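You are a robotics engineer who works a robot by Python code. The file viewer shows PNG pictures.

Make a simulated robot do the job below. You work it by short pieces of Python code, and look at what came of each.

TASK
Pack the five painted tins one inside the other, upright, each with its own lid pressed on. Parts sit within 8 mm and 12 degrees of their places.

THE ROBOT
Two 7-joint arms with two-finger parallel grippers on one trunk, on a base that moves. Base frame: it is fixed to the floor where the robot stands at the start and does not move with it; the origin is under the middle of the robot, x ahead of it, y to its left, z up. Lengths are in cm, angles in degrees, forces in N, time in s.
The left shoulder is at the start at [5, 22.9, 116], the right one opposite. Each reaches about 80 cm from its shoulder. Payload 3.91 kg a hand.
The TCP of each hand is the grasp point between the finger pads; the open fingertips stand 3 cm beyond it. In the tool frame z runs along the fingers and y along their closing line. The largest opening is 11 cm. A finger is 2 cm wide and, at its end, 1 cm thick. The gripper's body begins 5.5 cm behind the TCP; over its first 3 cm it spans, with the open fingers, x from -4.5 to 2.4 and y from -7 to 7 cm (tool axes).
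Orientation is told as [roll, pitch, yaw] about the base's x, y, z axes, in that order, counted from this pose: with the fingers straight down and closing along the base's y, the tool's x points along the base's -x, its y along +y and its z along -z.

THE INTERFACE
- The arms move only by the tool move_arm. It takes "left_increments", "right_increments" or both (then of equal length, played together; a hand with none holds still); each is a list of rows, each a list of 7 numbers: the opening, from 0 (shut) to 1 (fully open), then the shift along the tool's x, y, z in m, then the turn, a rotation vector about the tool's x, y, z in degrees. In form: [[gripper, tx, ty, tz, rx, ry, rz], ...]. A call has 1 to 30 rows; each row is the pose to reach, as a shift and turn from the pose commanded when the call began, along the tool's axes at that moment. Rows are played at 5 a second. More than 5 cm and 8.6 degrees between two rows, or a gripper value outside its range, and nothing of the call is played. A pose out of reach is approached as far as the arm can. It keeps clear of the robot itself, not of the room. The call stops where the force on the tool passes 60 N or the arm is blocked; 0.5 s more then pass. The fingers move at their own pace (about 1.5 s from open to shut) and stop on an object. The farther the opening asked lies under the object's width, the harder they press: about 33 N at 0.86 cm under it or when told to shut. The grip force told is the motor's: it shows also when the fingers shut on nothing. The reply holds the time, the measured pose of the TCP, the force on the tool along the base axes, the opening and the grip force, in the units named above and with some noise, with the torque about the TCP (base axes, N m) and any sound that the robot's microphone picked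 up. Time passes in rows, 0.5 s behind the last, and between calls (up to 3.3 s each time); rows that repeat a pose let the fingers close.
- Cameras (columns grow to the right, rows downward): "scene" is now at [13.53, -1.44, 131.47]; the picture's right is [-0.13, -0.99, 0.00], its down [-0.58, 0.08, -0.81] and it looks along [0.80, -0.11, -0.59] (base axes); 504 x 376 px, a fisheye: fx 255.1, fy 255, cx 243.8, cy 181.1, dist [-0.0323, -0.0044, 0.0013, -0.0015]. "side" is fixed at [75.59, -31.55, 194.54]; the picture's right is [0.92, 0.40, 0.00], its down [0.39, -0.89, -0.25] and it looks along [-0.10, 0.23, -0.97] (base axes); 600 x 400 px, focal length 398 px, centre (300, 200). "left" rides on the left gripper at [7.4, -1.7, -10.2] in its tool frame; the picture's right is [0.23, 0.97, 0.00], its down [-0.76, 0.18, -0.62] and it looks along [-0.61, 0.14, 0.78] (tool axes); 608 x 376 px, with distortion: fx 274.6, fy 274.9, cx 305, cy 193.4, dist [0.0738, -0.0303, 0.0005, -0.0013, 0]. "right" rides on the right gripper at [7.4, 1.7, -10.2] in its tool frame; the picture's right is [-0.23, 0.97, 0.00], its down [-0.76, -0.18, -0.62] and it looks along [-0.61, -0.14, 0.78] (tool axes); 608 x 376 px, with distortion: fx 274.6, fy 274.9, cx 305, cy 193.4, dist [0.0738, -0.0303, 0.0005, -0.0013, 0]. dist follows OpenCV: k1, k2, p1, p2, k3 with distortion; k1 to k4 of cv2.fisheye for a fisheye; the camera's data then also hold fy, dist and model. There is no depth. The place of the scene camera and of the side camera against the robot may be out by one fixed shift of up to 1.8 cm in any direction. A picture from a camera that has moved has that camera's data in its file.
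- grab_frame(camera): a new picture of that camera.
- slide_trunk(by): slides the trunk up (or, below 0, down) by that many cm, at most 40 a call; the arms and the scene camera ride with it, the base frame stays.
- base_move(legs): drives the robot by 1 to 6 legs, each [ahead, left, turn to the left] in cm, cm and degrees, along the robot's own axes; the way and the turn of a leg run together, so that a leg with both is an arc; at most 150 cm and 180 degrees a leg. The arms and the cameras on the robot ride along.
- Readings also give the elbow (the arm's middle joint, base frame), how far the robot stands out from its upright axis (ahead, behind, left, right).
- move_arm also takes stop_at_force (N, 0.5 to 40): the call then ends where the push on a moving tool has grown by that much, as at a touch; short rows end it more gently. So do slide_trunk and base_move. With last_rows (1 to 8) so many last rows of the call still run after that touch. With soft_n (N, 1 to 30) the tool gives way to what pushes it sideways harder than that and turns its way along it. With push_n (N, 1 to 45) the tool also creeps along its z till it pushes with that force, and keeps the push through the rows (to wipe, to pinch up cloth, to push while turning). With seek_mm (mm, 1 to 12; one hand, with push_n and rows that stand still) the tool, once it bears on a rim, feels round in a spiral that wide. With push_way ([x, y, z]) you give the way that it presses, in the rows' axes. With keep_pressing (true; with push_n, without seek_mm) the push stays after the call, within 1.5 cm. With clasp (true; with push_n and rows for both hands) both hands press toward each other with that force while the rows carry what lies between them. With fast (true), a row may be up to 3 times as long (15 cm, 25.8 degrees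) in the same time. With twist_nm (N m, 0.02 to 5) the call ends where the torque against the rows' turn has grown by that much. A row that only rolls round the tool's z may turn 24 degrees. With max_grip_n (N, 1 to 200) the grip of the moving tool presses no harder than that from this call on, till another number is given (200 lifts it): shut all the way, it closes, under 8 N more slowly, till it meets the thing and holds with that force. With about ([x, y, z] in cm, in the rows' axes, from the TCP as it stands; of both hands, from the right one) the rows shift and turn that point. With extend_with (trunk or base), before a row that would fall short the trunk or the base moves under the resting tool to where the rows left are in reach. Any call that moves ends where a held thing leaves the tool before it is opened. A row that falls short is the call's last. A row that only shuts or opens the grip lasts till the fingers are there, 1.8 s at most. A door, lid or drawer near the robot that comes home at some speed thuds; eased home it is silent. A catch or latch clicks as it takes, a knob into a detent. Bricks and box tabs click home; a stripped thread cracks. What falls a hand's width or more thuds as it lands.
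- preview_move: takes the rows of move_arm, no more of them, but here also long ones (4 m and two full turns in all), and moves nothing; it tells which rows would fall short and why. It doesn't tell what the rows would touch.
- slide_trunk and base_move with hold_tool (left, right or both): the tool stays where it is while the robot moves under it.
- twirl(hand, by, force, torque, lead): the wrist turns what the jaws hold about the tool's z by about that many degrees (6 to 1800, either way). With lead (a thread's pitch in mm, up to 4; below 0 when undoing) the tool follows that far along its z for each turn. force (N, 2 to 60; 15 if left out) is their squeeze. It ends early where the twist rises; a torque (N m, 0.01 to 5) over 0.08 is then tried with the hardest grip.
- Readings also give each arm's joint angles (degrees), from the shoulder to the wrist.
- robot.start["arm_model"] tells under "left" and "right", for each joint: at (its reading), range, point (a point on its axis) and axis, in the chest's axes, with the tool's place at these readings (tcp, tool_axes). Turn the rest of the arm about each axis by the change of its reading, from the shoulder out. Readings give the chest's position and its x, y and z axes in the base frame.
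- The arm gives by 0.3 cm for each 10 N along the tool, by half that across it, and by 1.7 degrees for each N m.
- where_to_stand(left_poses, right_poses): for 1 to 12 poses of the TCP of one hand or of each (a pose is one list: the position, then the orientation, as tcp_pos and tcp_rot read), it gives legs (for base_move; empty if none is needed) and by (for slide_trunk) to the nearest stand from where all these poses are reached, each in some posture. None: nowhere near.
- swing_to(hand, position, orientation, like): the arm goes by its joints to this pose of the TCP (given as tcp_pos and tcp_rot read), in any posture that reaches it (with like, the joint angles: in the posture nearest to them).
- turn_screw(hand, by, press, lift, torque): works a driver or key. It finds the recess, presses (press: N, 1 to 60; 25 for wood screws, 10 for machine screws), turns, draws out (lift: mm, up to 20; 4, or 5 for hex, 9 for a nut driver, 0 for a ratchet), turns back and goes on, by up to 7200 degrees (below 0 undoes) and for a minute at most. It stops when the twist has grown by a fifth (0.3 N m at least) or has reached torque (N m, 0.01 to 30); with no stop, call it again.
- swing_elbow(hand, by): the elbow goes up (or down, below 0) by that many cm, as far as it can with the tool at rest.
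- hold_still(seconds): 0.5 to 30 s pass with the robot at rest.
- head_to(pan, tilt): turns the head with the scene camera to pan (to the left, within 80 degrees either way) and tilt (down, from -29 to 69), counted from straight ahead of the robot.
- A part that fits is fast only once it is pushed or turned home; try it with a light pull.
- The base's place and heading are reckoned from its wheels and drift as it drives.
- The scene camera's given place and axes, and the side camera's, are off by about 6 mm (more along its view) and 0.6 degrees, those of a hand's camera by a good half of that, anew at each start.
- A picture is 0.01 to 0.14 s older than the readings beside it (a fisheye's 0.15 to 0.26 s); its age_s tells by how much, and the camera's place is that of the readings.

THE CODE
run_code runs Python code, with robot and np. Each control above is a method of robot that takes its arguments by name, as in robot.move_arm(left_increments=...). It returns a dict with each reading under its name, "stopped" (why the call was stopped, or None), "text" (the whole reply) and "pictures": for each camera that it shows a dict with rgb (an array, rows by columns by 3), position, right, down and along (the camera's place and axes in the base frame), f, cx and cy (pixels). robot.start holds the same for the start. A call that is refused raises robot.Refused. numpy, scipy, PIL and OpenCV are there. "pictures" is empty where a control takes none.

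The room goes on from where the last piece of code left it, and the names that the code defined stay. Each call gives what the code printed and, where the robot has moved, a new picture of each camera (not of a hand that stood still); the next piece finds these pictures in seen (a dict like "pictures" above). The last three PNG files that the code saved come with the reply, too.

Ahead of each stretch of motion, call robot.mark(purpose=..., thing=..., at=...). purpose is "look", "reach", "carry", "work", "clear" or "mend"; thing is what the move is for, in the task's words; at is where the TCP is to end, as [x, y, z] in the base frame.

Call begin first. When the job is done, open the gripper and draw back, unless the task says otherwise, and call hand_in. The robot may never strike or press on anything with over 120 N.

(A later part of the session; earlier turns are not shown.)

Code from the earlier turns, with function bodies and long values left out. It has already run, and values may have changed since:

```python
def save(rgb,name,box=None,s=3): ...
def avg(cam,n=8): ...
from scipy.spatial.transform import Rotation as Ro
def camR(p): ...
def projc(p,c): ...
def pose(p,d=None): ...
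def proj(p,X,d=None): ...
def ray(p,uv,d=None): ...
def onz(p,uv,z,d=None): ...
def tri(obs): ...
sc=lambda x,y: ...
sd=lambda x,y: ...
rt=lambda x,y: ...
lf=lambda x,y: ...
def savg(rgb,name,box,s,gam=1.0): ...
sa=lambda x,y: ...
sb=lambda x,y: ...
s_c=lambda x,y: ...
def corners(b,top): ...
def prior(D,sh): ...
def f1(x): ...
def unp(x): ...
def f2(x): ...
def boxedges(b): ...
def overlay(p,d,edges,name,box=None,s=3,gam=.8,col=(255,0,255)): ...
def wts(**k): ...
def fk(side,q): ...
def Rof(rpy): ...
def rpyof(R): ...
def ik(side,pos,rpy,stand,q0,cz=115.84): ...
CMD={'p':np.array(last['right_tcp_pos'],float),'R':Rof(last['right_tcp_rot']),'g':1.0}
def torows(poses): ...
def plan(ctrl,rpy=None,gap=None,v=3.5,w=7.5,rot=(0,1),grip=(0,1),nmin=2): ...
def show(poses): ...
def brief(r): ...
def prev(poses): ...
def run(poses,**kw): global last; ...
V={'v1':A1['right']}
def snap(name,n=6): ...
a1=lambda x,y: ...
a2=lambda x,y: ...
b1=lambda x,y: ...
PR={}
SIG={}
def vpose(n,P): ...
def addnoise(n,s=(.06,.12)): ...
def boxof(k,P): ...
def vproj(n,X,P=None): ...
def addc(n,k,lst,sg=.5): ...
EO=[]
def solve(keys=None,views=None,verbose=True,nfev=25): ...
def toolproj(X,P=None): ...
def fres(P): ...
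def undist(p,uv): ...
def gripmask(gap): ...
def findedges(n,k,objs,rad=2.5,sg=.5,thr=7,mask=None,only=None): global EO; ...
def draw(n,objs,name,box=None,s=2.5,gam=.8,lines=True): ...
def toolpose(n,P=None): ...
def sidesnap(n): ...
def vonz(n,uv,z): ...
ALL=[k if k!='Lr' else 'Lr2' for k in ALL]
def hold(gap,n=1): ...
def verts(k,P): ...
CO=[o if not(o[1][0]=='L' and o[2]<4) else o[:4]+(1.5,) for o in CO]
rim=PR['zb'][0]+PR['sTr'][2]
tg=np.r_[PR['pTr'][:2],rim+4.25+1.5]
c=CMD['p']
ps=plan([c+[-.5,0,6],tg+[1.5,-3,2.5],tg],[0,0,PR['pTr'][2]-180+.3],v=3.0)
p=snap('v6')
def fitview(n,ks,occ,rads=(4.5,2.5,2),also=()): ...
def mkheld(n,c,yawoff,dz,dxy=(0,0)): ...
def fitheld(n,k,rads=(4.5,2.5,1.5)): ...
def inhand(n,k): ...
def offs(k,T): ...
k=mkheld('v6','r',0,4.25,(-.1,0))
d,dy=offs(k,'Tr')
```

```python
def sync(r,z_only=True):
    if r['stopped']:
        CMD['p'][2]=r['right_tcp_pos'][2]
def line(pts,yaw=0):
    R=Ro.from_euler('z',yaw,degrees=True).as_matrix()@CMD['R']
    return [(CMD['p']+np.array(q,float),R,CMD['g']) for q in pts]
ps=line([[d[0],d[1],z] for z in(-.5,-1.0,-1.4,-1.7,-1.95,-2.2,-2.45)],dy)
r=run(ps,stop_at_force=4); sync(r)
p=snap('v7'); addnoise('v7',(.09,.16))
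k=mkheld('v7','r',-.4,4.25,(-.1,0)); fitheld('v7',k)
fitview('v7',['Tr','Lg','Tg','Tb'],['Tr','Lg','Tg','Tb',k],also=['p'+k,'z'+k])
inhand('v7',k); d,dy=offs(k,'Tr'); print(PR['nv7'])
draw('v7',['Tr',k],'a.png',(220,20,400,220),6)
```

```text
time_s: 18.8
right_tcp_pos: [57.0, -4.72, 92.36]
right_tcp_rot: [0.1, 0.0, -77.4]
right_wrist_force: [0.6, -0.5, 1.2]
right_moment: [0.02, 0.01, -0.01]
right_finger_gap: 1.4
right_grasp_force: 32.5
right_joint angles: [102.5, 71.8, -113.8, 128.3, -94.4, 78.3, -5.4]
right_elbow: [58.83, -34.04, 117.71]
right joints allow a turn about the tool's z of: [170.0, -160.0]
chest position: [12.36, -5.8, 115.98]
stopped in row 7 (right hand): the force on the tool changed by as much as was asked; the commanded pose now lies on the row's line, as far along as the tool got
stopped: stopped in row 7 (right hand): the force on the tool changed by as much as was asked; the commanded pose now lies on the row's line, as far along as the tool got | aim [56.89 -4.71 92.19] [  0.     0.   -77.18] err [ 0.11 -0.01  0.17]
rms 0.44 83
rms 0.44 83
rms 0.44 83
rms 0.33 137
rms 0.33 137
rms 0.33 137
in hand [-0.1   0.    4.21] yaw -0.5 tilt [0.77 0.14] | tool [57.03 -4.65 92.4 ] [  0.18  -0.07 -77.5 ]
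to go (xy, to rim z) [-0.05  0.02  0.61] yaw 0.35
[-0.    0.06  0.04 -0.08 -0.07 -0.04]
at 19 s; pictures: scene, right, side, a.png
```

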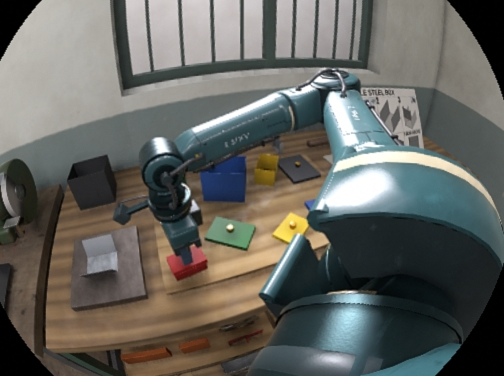

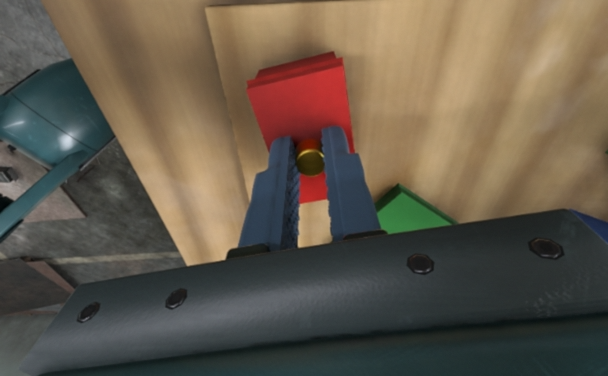

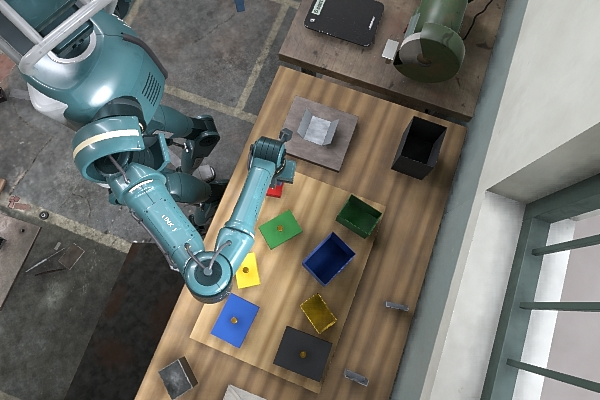

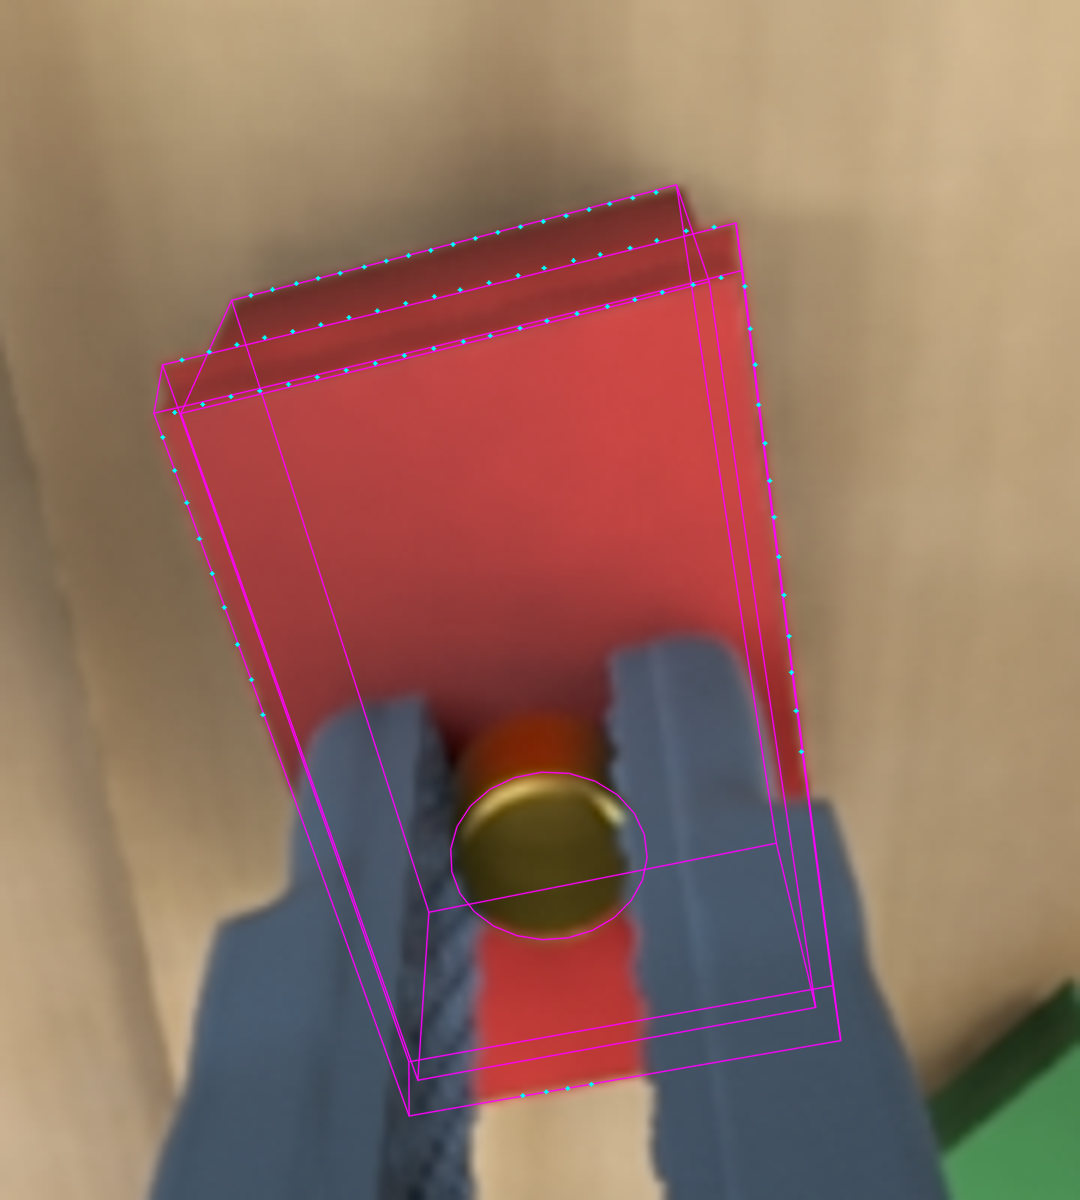

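```python
robot.mark(purpose='work',thing='red lid',at=(CMD['p']-[0,0,.2]).tolist())
r=run(hold(0,7),push_n=25)
p=snap('v8'); addnoise('v8',(.09,.16))
k=mkheld('v8','r',-.4,4.2,(-.1,0)); fitheld('v8',k)
fitview('v8',['Tr','Lg','Tg','Tb'],['Tr','Lg','Tg','Tb',k],also=['p'+k,'z'+k])
inhand('v8',k); d,dy=offs(k,'Tr'); print(PR['nv8'])
draw('v8',['Tr',k],'a.png',(220,20,400,220),5)
```

```text
time_s: 20.4
right_tcp_pos: [56.95, -4.66, 92.12]
right_tcp_rot: [0.5, 0.0, -77.2]
right_wrist_force: [0.4, -2.6, 23.6]
right_mean force: [0.17, -2.09, 18.89]
right_moment: [-0.08, 0.03, -0.01]
right_finger_gap: 1.4
right_grasp_force: 32.6
right_joint angles: [101.8, 71.7, -113.7, 128.2, -95.2, 77.9, -5.2]
right_elbow: [58.62, -34.06, 117.57]
right joints allow a turn about the tool's z of: [170.0, -160.0]
chest position: [12.24, -5.8, 115.85]
heard: snap
stopped: None | aim [56.89 -4.71 92.36] [  0.     0.   -77.18] err [ 0.06  0.05 -0.24]
rms 0.45 83
rms 0.45 83
rms 0.45 83
rms 0.33 135
rms 0.33 135
rms 0.33 135
in hand [-0.12 -0.02  4.13] yaw -0.49 tilt [0.71 0.13] | tool [56.99 -4.6  92.21] [  0.48   0.02 -77.34]
to go (xy, to rim z) [-0.01 -0.02  0.73] yaw 0.17
[ 0.05  0.   -0.05 -0.05 -0.04  0.07]
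at 20 s; pictures: scene, side, a.png
```

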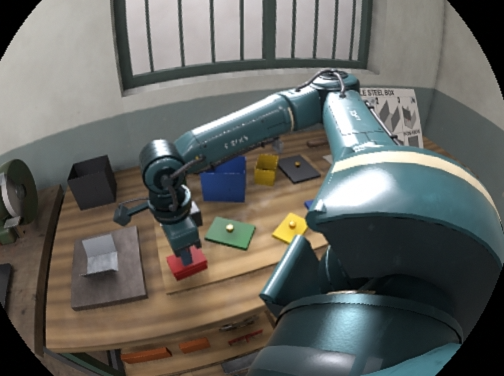

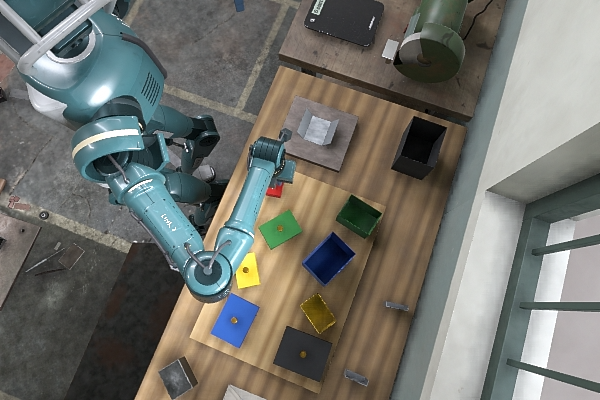

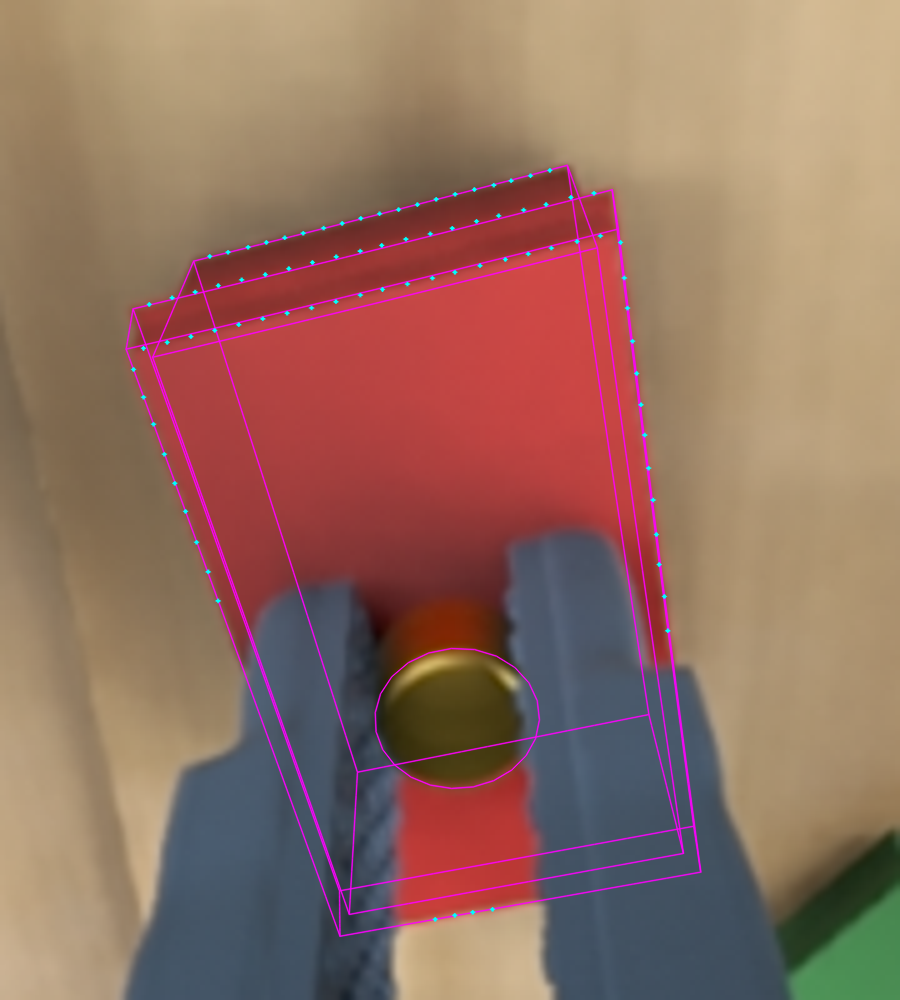

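```python
robot.mark(purpose='carry',thing='red tin',at=[81.4,-32.1,92.3])
r=run(line([[0,0,z] for z in(.5,1.4,2.4,3.0)]))
p=snap('v9',3); savg(p['rgb'],'a.png',(220,20,400,220),4,.8); savg(r['pictures']['scene']['rgb'],'b.png',(140,200,260,300),7,.8)
```

```text
time_s: 21.7
right_tcp_pos: [56.98, -4.83, 94.19]
right_tcp_rot: [0.0, -0.1, -77.3]
right_wrist_force: [0.6, 0.0, -1.1]
right_moment: [0.01, -0.01, 0.01]
right_finger_gap: 1.4
right_grasp_force: 32.9
right_joint angles: [103.8, 72.5, -111.5, 129.1, -92.1, 81.0, -5.6]
right_elbow: [58.69, -34.47, 117.98]
right joints allow a turn about the tool's z of: [170.0, -160.0]
chest position: [12.31, -5.82, 115.89]
stopped: None | aim [56.89 -4.71 95.36] [  0.     0.   -77.18] err [ 0.09 -0.12 -1.17]
Traceback (most recent call last):
  File "code25", line 4, in <module>
    p=snap('v9',3); savg(p['rgb'],'a.png',(220,20,400,220),4,.8); savg(r['pictures']['scene']['rgb'],'b.png',(140,200,260,300),7,.8)
                                                                       ~~~~~~~~~~~~~^^^^^^^^^
KeyError: 'scene'
at 22 s; pictures: scene, right, side, a.png
```

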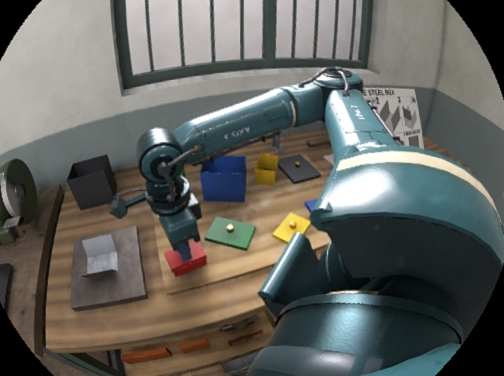

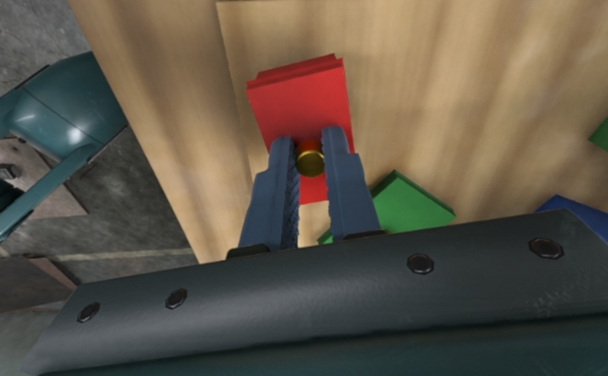

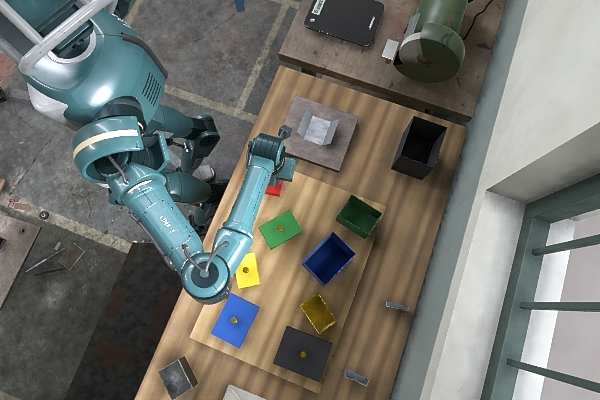

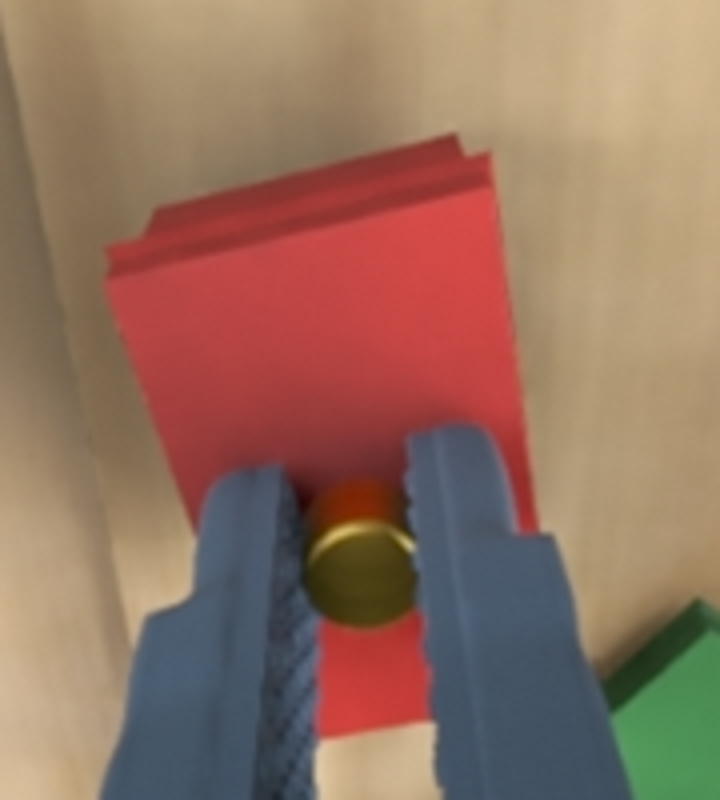

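```python
CMD['p']=np.array([56.93,-4.78,94.19])
tg=np.r_[PR['pTy'][:2]+[-.1,.05],PR['zb'][0]+PR['sTy'][2]+6.5+1.5]
c=CMD['p']
ps=plan([c+[1.5,-3,8],[69,-26,105],tg+[-.5,0,4.5],tg],[0,0,PR['pTy'][2]-180+.5],v=3.3,rot=(0.05,.9))
r=run(ps)
p=snap('v10'); addnoise('v10',(.09,.16))
k=mkheld('v10','r',-.4,4.2,(-.1,0)); fitheld('v10',k)
def mktin(k):
    T='T'+k[1:]; PR['p'+T]=PR['p'+k].copy(); PR['z'+T]=PR['z'+k]+.75-PR['s'+T[:2]][2]; return T
def drop(*ks):
    global EO
    for k in ks:
        for a in 'pzt': PR.pop(a+k,None); SIG.pop(a+k,None)
    EO=[o for o in EO if o[1] not in ks]
T=mktin(k)
fitview('v10',['Ty','Tb','Lk','Lb'],['Ty','Tb','Lk','Lb',k,T],also=['p'+k,'z'+k])
inhand('v10',k); d,dy=offs(k,'Ty'); print(PR['nv10'])
draw('v10',['Ty','Tb','Lk','Lb',k,T],'a.png'); drop(T)
```

```text
time_s: 25.6
right_tcp_pos: [81.47, -32.08, 98.74]
right_tcp_rot: [0.0, 0.0, -30.7]
right_wrist_force: [0.7, 0.0, -1.4]
right_moment: [-0.03, 0.02, 0.01]
right_finger_gap: 1.4
right_grasp_force: 32.9
right_joint angles: [105.6, 90.1, -102.0, 71.9, -91.1, 93.4, -126.3]
right_elbow: [53.22, -41.78, 116.03]
right joints allow a turn about the tool's z of: [290.0, -40.0]
chest position: [12.32, -5.82, 115.85]
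stopped: None | aim [ 81.32 -32.01  98.91] [  0.     0.   -30.91] err [ 0.15 -0.07 -0.17]
rms 0.67 76
rms 0.54 78
rms 0.42 77
rms 0.82 213
rms 0.69 213
rms 0.55 213
in hand [-0.1  -0.01  4.1 ] yaw -0.69 tilt [0.19 0.56] | tool [ 81.42 -31.9   98.85] [  0.02  -0.16 -30.66]
to go (xy, to rim z) [-0.08 -0.1  -3.84] yaw -0.06
[-0.03  0.05 -0.   -0.17 -0.19  0.08]
at 26 s; pictures: scene, right, side, a.png
```

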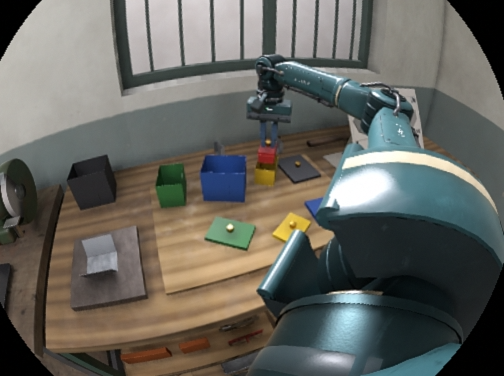

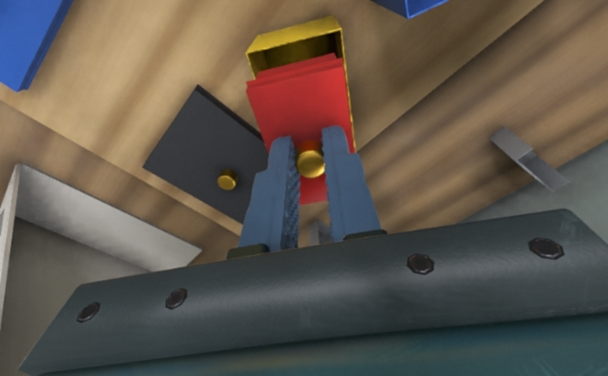

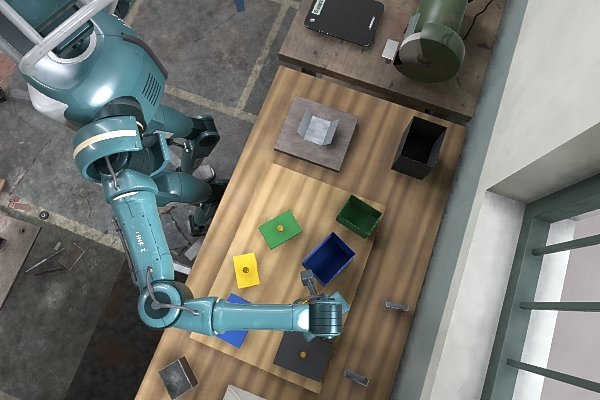

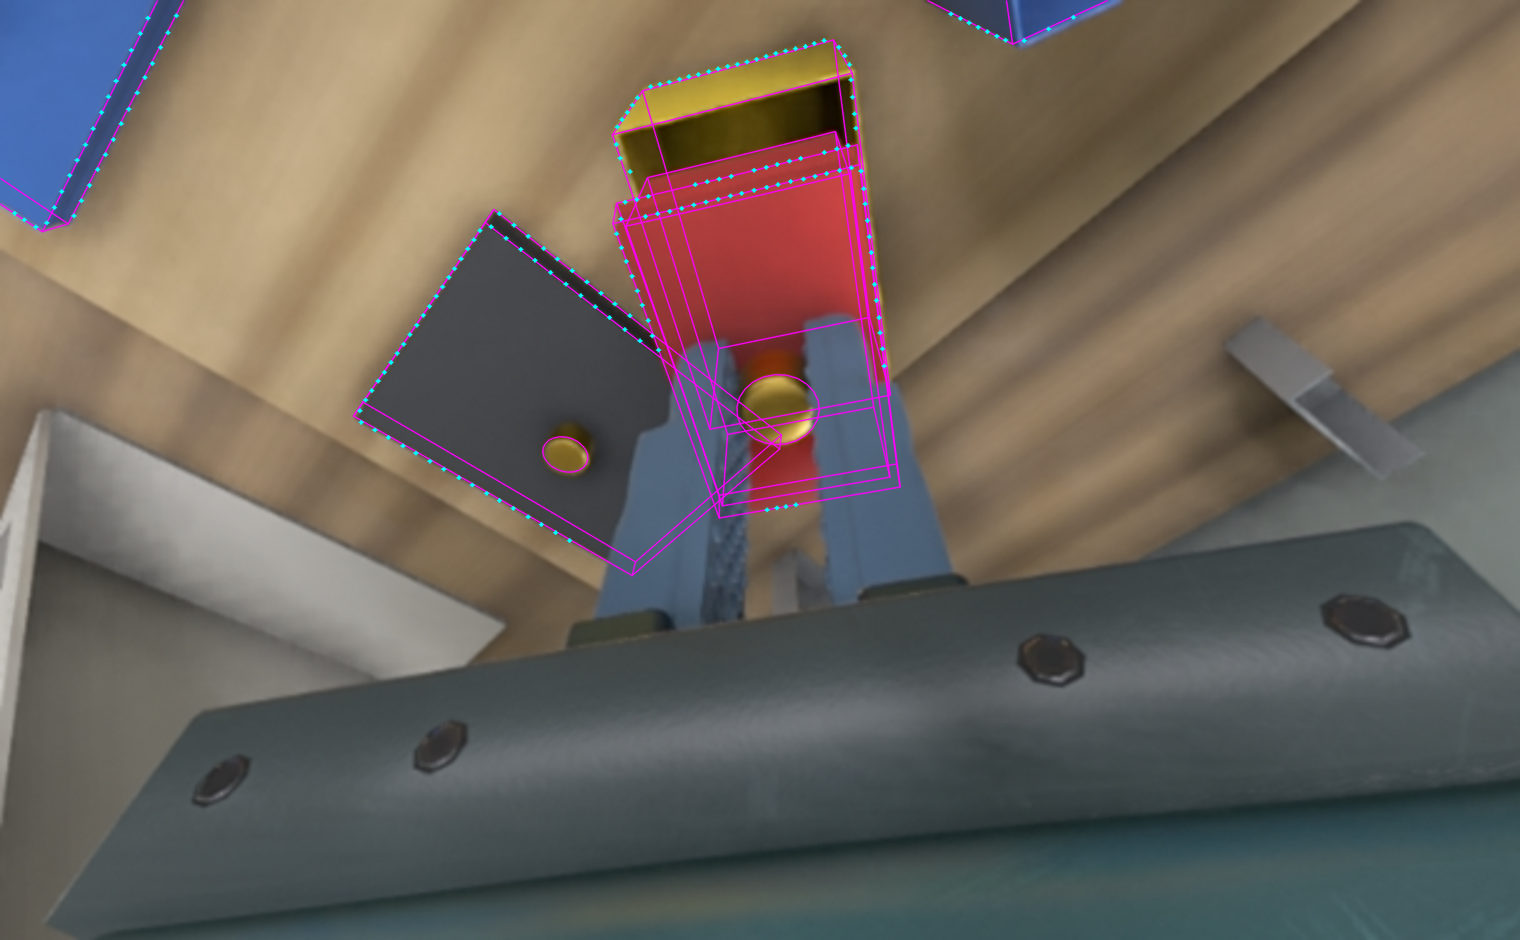

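```python
drop('Lr@v7','Lr@v8')
EO=[o for o in EO if o[0] not in('v7','v8')]
for n in('nv5','nv7','nv8'): PR.pop(n);SIG.pop(n)
solve(verbose=False); d,dy=offs(k,'Ty')
for a in('Dright','zb','pTy','sTy','pLy','pLk','sLk'): print(a,PR[a])
ps=line([[d[0],d[1],z] for z in(-.5,-1.3,-2.3,-3.3,-4.3,-5.2,-5.8,-6.15,-6.4,-6.6,-6.8)],dy)
r=run(ps,stop_at_force=4); sync(r)
p=snap('v11',4); savg(p['rgb'],'a.png',(200,20,420,240),5,.8)
```

```text
rms 0.49 2628
to go (xy, to rim z) [-0.13 -0.06 -3.84] yaw 0.03
Dright [-0.19 -0.04  0.88 -0.   -0.33  0.17]
zb [85.66]
pTy [ 81.4  -32.06 148.6 ]
sTy [8.27 5.5  5.19]
pLy [ 59.75 -29.63 125.37]
pLk [ 81.84 -42.74   3.08]
sLk [12.45  9.68]
time_s: 29.5
right_tcp_pos: [81.26, -32.07, 92.3]
right_tcp_rot: [0.1, 0.0, -30.7]
right_wrist_force: [-0.1, -0.7, 0.3]
right_moment: [0.03, -0.02, 0.0]
right_finger_gap: 1.4
right_grasp_force: 32.9
right_joint angles: [97.7, 90.0, -106.6, 72.0, -87.1, 81.4, -126.3]
right_elbow: [52.92, -41.85, 115.64]
right joints allow a turn about the tool's z of: [290.0, -40.0]
chest position: [12.3, -5.82, 115.84]
stopped in row 11 (right hand): the force on the tool changed by as much as was asked; the commanded pose now lies on the row's line, as far along as the tool got
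stopped: stopped in row 11 (right hand): the force on the tool changed by as much as was asked; the commanded pose now lies on the row's line, as far along as the tool got | aim [ 81.2  -32.07  92.11] [  0.     0.   -30.88] err [ 0.06 -0.    0.19]
at 30 s; pictures: scene, right, side, a.png
```

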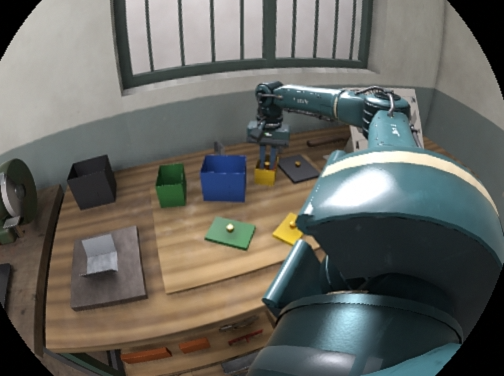

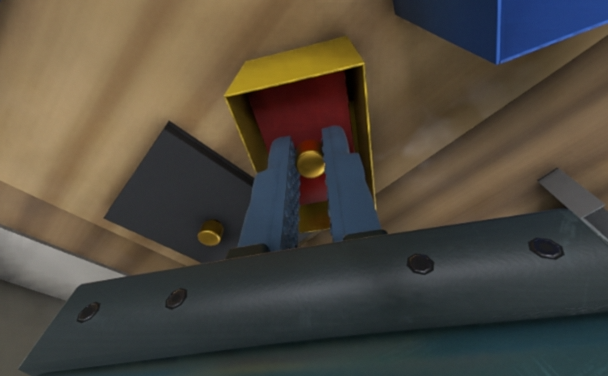

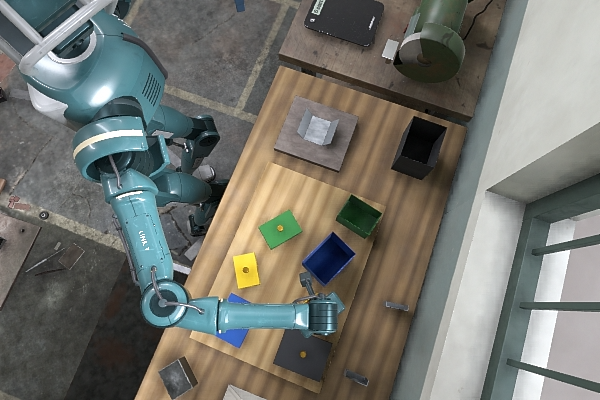

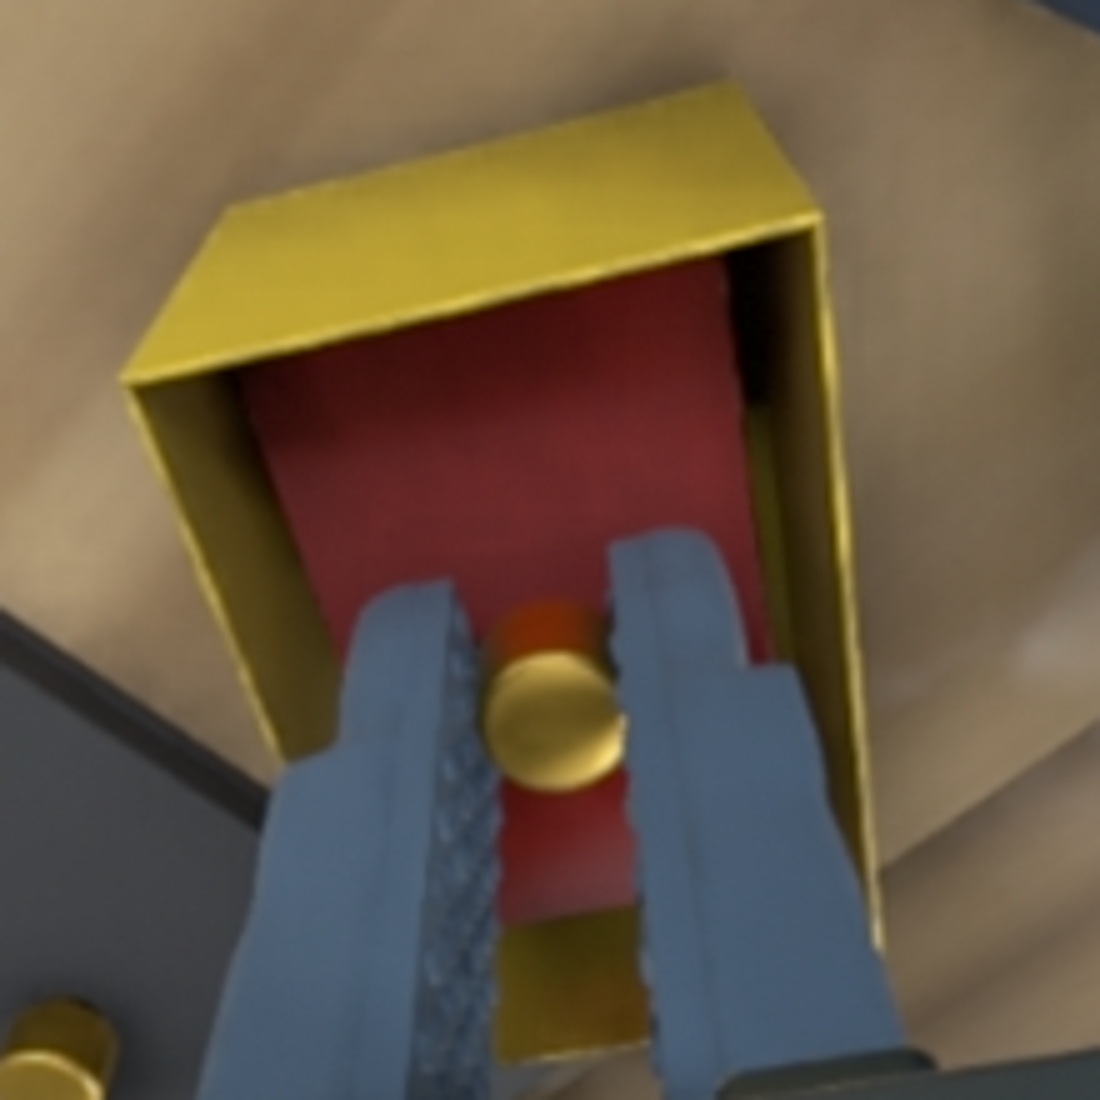

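```python
addnoise('v11',(.09,.16)); fitview('v11',['Ty','Tb','Lk'],['Ty','Tb','Lk']); solve(verbose=False); print(PR['pTy'],PR['sTy'],PR['zb'])
def release(gap=2.4,up=(0.6,1.9,3.5,4.4)):
    c=CMD['p'].copy(); robot.mark(purpose='clear',thing=THING,at=(c+[0,0,up[-1]]).tolist())
    return run(hold(gap)+[(c+[0,0,z],CMD['R'].copy(),gap/11) for z in up])
THING='red tin'; r=release(2.3)
p=snap('v12',3); savg(p['rgb'],'b.png',(200,0,420,220),4,.8)
tg=np.r_[PR['pLy'][:2]+[-.03,-.08],89.93]
robot.mark(purpose='reach',thing='yellow lid',at=tg.tolist())
c=CMD['p']
ps=plan([c+[-6,0,1],tg+[0,0,7],tg],[0,0,PR['pLy'][2]-180],3.2,v=3.0,rot=(0,.75),grip=(0,.5))
r=run(ps)
p=snap('v13'); addnoise('v13',(.09,.16)); fitview('v13',['Ly','Lb'],['Ly','Lb']); inhand('v13','Ly')
draw('v13',['Ly','Ty','Lb','Lk','Lg'],'a.png',s=2)
```

```text
rms 0.82 167
rms 0.67 169
rms 0.67 169
rms 0.49 2783
[ 81.39 -32.04 148.58] [8.28 5.49 5.15] [85.65]
time_s: 31.2
right_tcp_pos: [81.25, -32.12, 96.77]
right_tcp_rot: [0.3, 0.0, -30.8]
right_wrist_force: [0.1, -0.1, -0.2]
right_moment: [0.0, -0.01, -0.03]
right_finger_gap: 2.32
right_grasp_force: 0.1
right_joint angles: [100.9, 90.6, -101.0, 72.5, -89.9, 89.7, -126.2]
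right_elbow: [52.74, -41.82, 115.83]
right joints allow a turn about the tool's z of: [290.0, -40.0]
chest position: [12.31, -5.82, 115.85]
stopped: None | aim [ 81.2  -32.07  96.7 ] [  0.     0.   -30.88] err [ 0.05 -0.05  0.07]
time_s: 33.9
right_tcp_pos: [59.78, -29.63, 89.88]
right_tcp_rot: [-0.1, -0.1, -54.5]
right_wrist_force: [-0.3, -0.1, 0.0]
right_moment: [0.0, 0.0, 0.01]
right_finger_gap: 3.1
right_grasp_force: 0.2
right_joint angles: [100.5, 122.8, -110.8, 126.6, -101.8, 83.9, -78.9]
right_elbow: [38.01, -50.04, 112.56]
right joints allow a turn about the tool's z of: [260.0, -90.0]
chest position: [12.3, -5.82, 115.88]
stopped: None | aim [ 59.73 -29.7   89.93] [  0.     0.   -54.65] err [ 0.05  0.07 -0.05]
rms 1.67 95
rms 0.58 96
rms 0.4 96
in hand [-0.    0.01  4.19] yaw -0.07 tilt None | tool [ 59.75 -29.62  89.85] [  0.03  -0.03 -54.58]
at 34 s; pictures: scene, right, side, b.png, a.png
```

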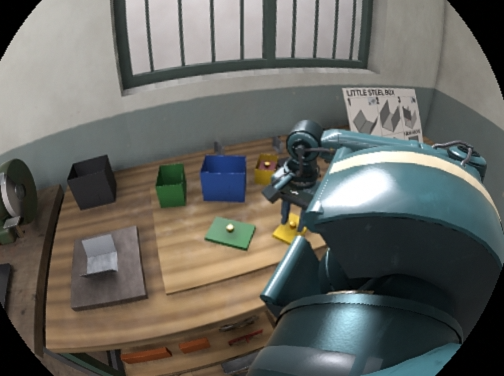

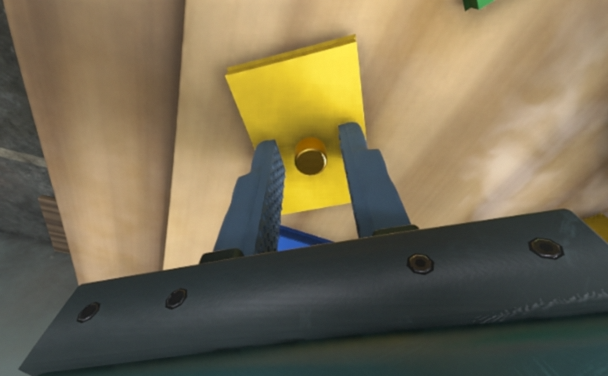

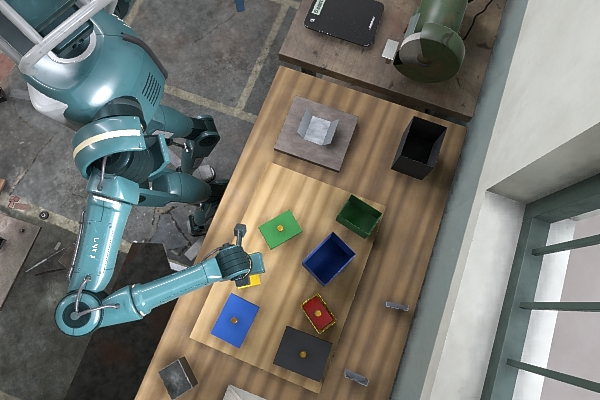

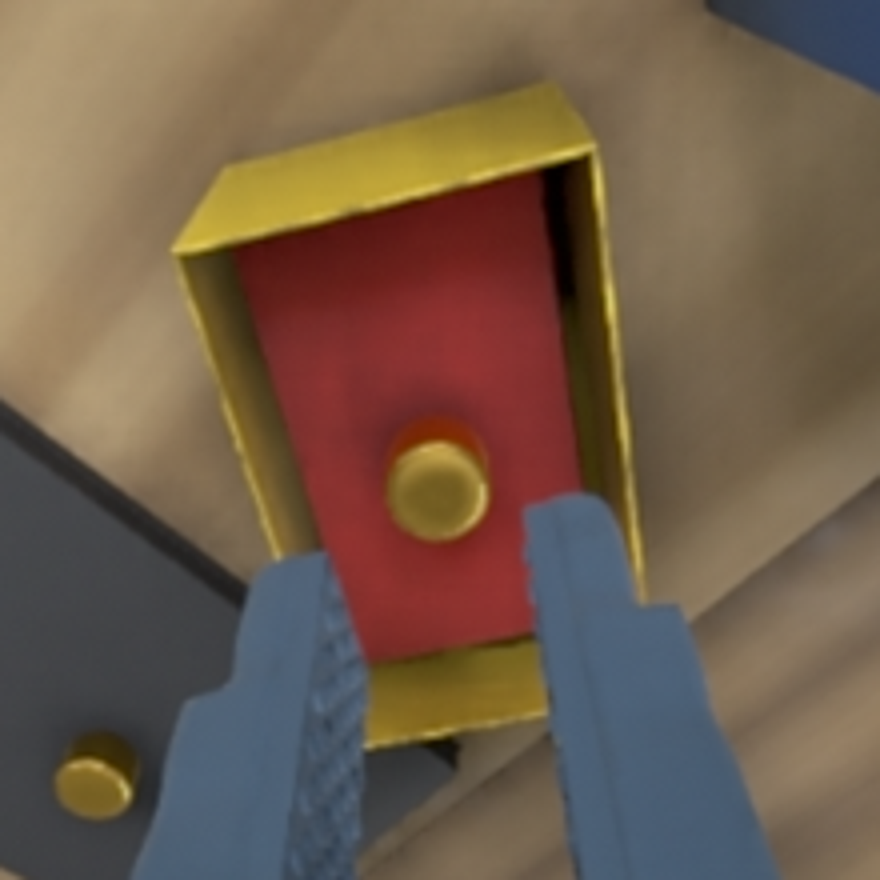

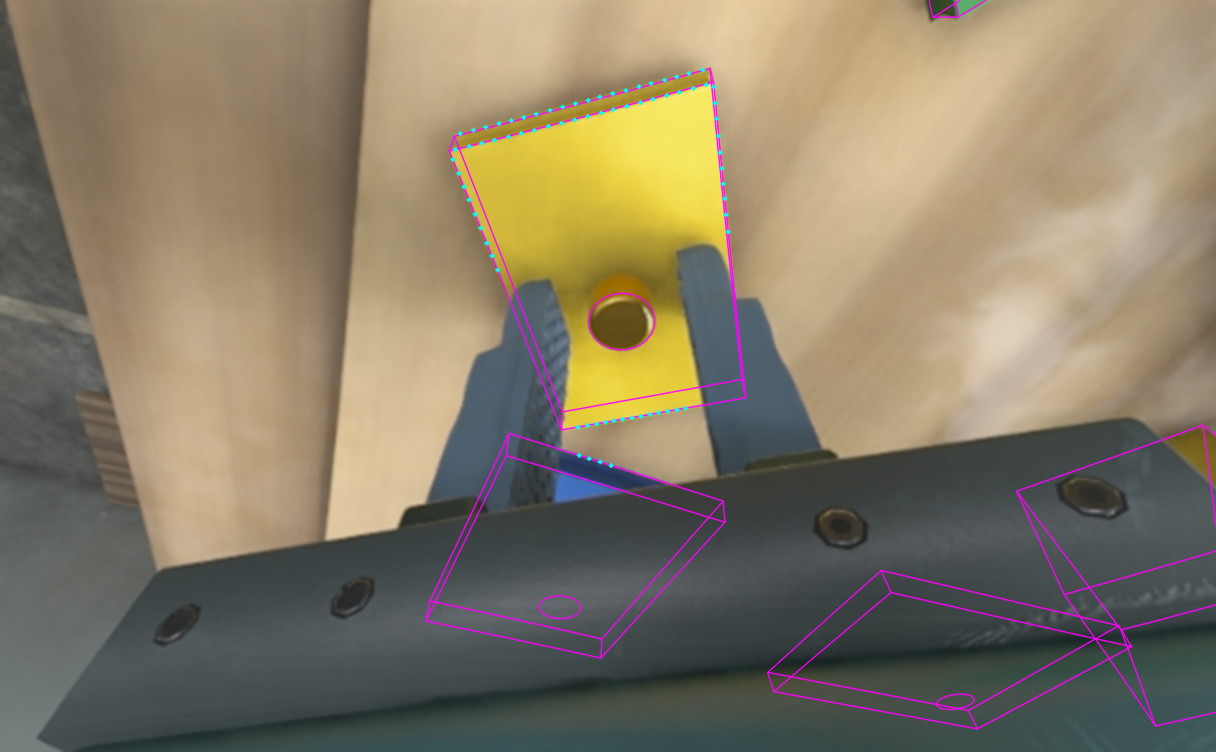

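```python
addnoise('v12',(.09,.16)); fitview('v12',['Ty','Tb','Lk'],['Ty','Tb','Lk'])
r=run(hold(0))
assert 1.1<r['right_finger_gap']<1.7
tg=np.r_[PR['pTy'][:2]+[-.1,-.07],96.5]; THING='yellow lid'
robot.mark(purpose='carry',thing=THING,at=(tg-[0,0,2.3]).tolist())
c=CMD['p']
ps=plan([c+[1,0,6.5],tg+[-6,-.5,1.5],tg],[0,0,PR['pTy'][2]-180],v=3.0,rot=(.1,.9))
r=run(ps)
def look(n,c,yawoff,T,others,dz=4.2,dxy=(0,0),box=(180,0,440,240),s=5,tin=False):
    global k,d,dy
    snap(n); addnoise(n,(.09,.16))
    k=mkheld(n,c,yawoff,dz,dxy); fitheld(n,k); ex=[mktin(k)] if tin else []
    fitview(n,[T]+others,[T]+others+[k]+ex,also=['p'+k,'z'+k])
    inhand(n,k); d,dy=offs(k,T); print('n',PR['n'+n])
    draw(n,[T]+others+[k]+ex,'a.png',box,s); drop(*ex)
look('v14','y',180,'Ty',['Tb','Lk','Lb'])
```

```text
rms 0.74 163
rms 0.73 163
rms 0.62 164
time_s: 34.7
right_tcp_pos: [59.79, -29.64, 89.88]
right_tcp_rot: [0.1, -0.1, -54.6]
right_wrist_force: [0.8, 0.4, -0.5]
right_mean force: [0.39, 0.01, 0.13]
right_moment: [-0.02, 0.0, 0.02]
right_finger_gap: 1.45
right_grasp_force: 33.4
right_joint angles: [100.5, 122.8, -110.8, 126.6, -101.8, 83.9, -78.9]
right_elbow: [38.01, -50.04, 112.56]
right joints allow a turn about the tool's z of: [260.0, -90.0]
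chest position: [12.31, -5.82, 115.87]
stopped: None | aim [ 59.73 -29.7   89.93] [  0.     0.   -54.65] err [ 0.06  0.06 -0.05]
time_s: 37.4
right_tcp_pos: [81.27, -32.02, 96.29]
right_tcp_rot: [0.3, 0.3, -31.5]
right_wrist_force: [0.0, -0.4, -0.9]
right_moment: [-0.01, 0.03, 0.02]
right_finger_gap: 1.45
right_grasp_force: 33.1
right_joint angles: [98.2, 90.3, -99.1, 72.0, -89.4, 89.0, -125.8]
right_elbow: [52.89, -41.96, 115.97]
right joints allow a turn about the tool's z of: [290.0, -40.0]
chest position: [12.32, -5.81, 115.93]
stopped: None | aim [ 81.29 -32.11  96.5 ] [  0.     0.   -31.42] err [-0.02  0.09 -0.21]
rms 0.56 87
rms 0.39 86
rms 0.39 86
rms 0.36 218
rms 0.36 217
rms 0.36 217
in hand [ 0.02 -0.02  4.18] yaw -0.3 tilt [ 0.06 -0.  ] | tool [ 81.33 -32.03  96.43] [  0.13   0.16 -31.41]
to go (xy, to rim z) [ 0.1  -0.02 -1.44] yaw 0.28
n [-0.04 -0.06 -0.18 -0.11 -0.04  0.07]
at 37 s; pictures: scene, right, side, a.png
```

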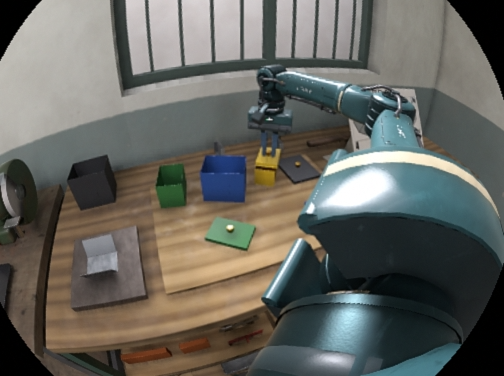

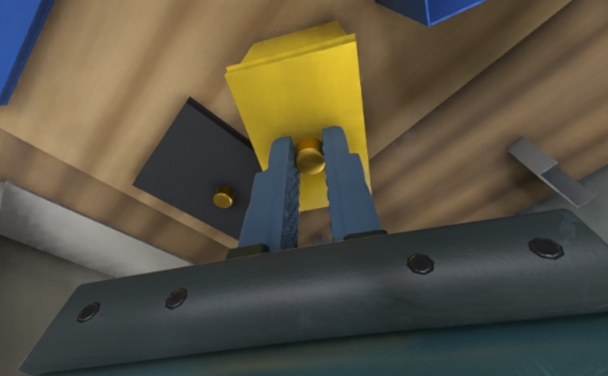

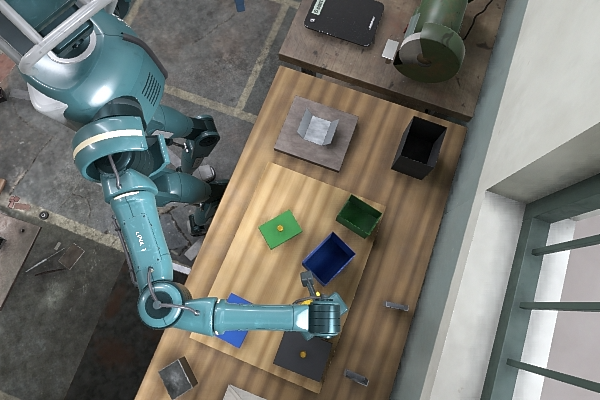

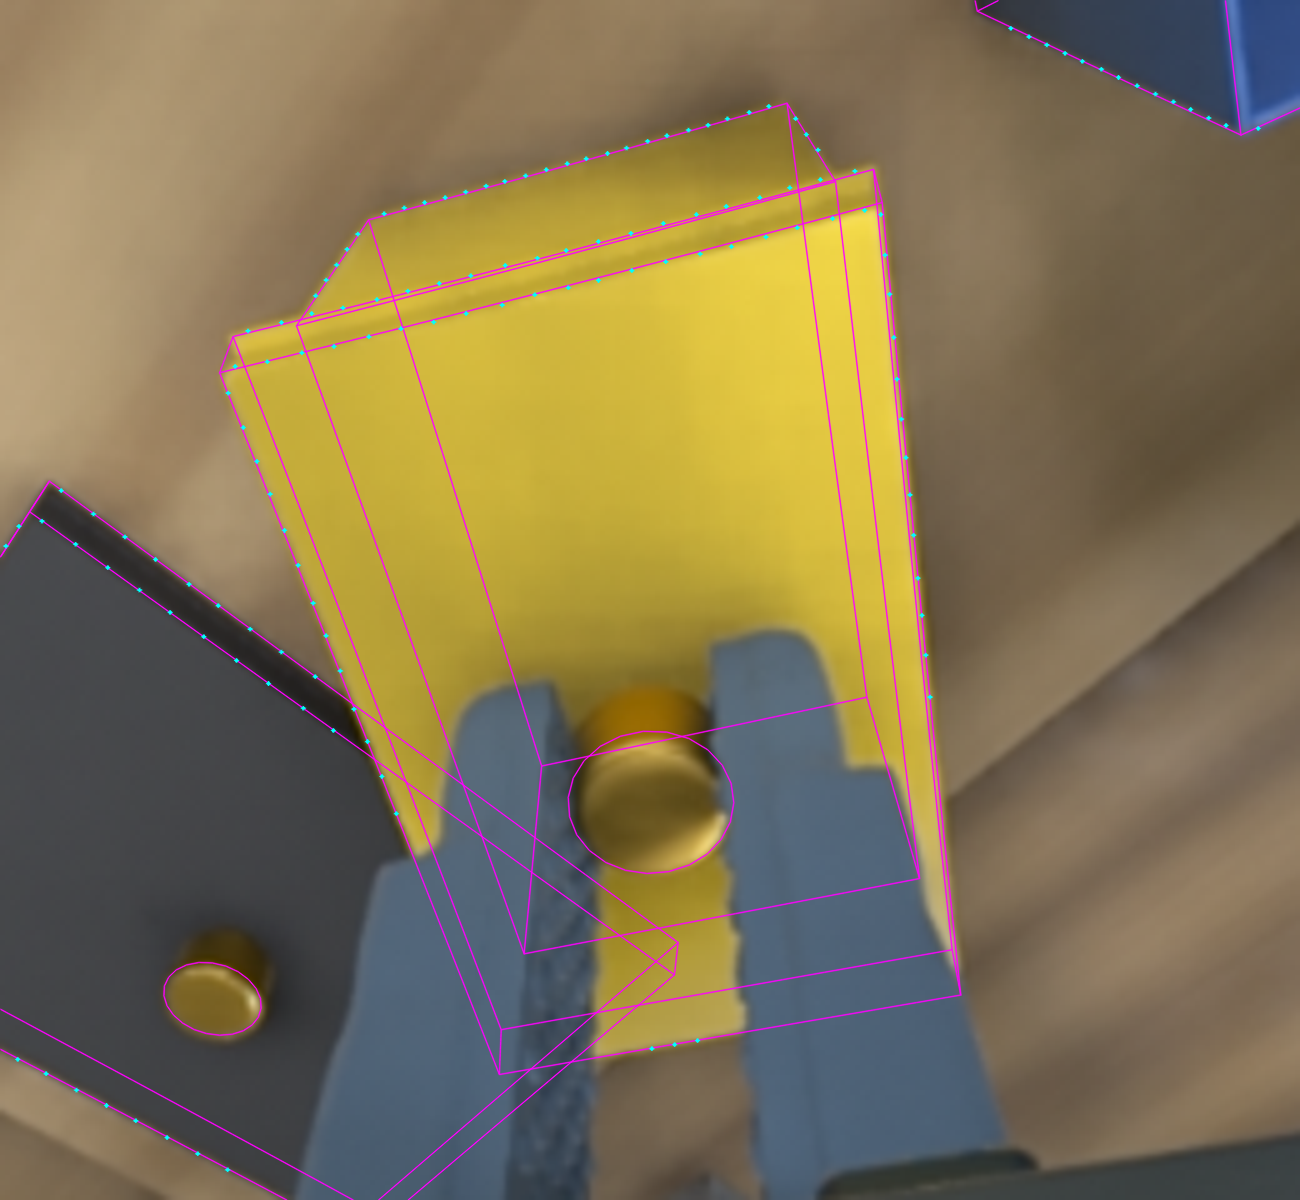

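```python
def setlid(d,dy,F=4):
    h=d[2]; ps=line([[d[0],d[1],z] for z in(h*.3,h*.65,h+.15,h-.15,h-.4,h-.65,h-.9)],dy)
    r=run(ps,stop_at_force=F); sync(r); return r
r=setlid(d,dy)
look('v15','y',179.7,'Ty',['Tb','Lk','Lb'],s=4)
```

```text
time_s: 39.1
right_tcp_pos: [81.34, -32.18, 94.29]
right_tcp_rot: [0.1, 0.0, -31.0]
right_wrist_force: [-0.6, -0.1, 2.6]
right_moment: [-0.08, 0.01, 0.0]
right_finger_gap: 1.45
right_grasp_force: 32.9
right_joint angles: [95.5, 90.1, -100.8, 71.7, -88.2, 84.9, -126.4]
right_elbow: [53.21, -41.85, 115.86]
right joints allow a turn about the tool's z of: [290.0, -40.0]
chest position: [12.27, -5.81, 115.94]
stopped: None | aim [ 81.38 -32.14  94.16] [  0.     0.   -31.14] err [-0.04 -0.04  0.13]
rms 0.4 87
rms 0.4 86
rms 0.4 86
rms 0.39 205
rms 0.29 205
rms 0.29 205
in hand [ 0.02 -0.02  4.2 ] yaw -0.27 tilt [-0.   -0.16] | tool [ 81.38 -32.06  94.34] [  0.23   0.12 -31.05]
to go (xy, to rim z) [0.03 0.01 0.67] yaw -0.09
n [-0.02  0.09  0.06  0.04  0.06  0.02]
at 39 s; pictures: scene, right, side, a.png
```

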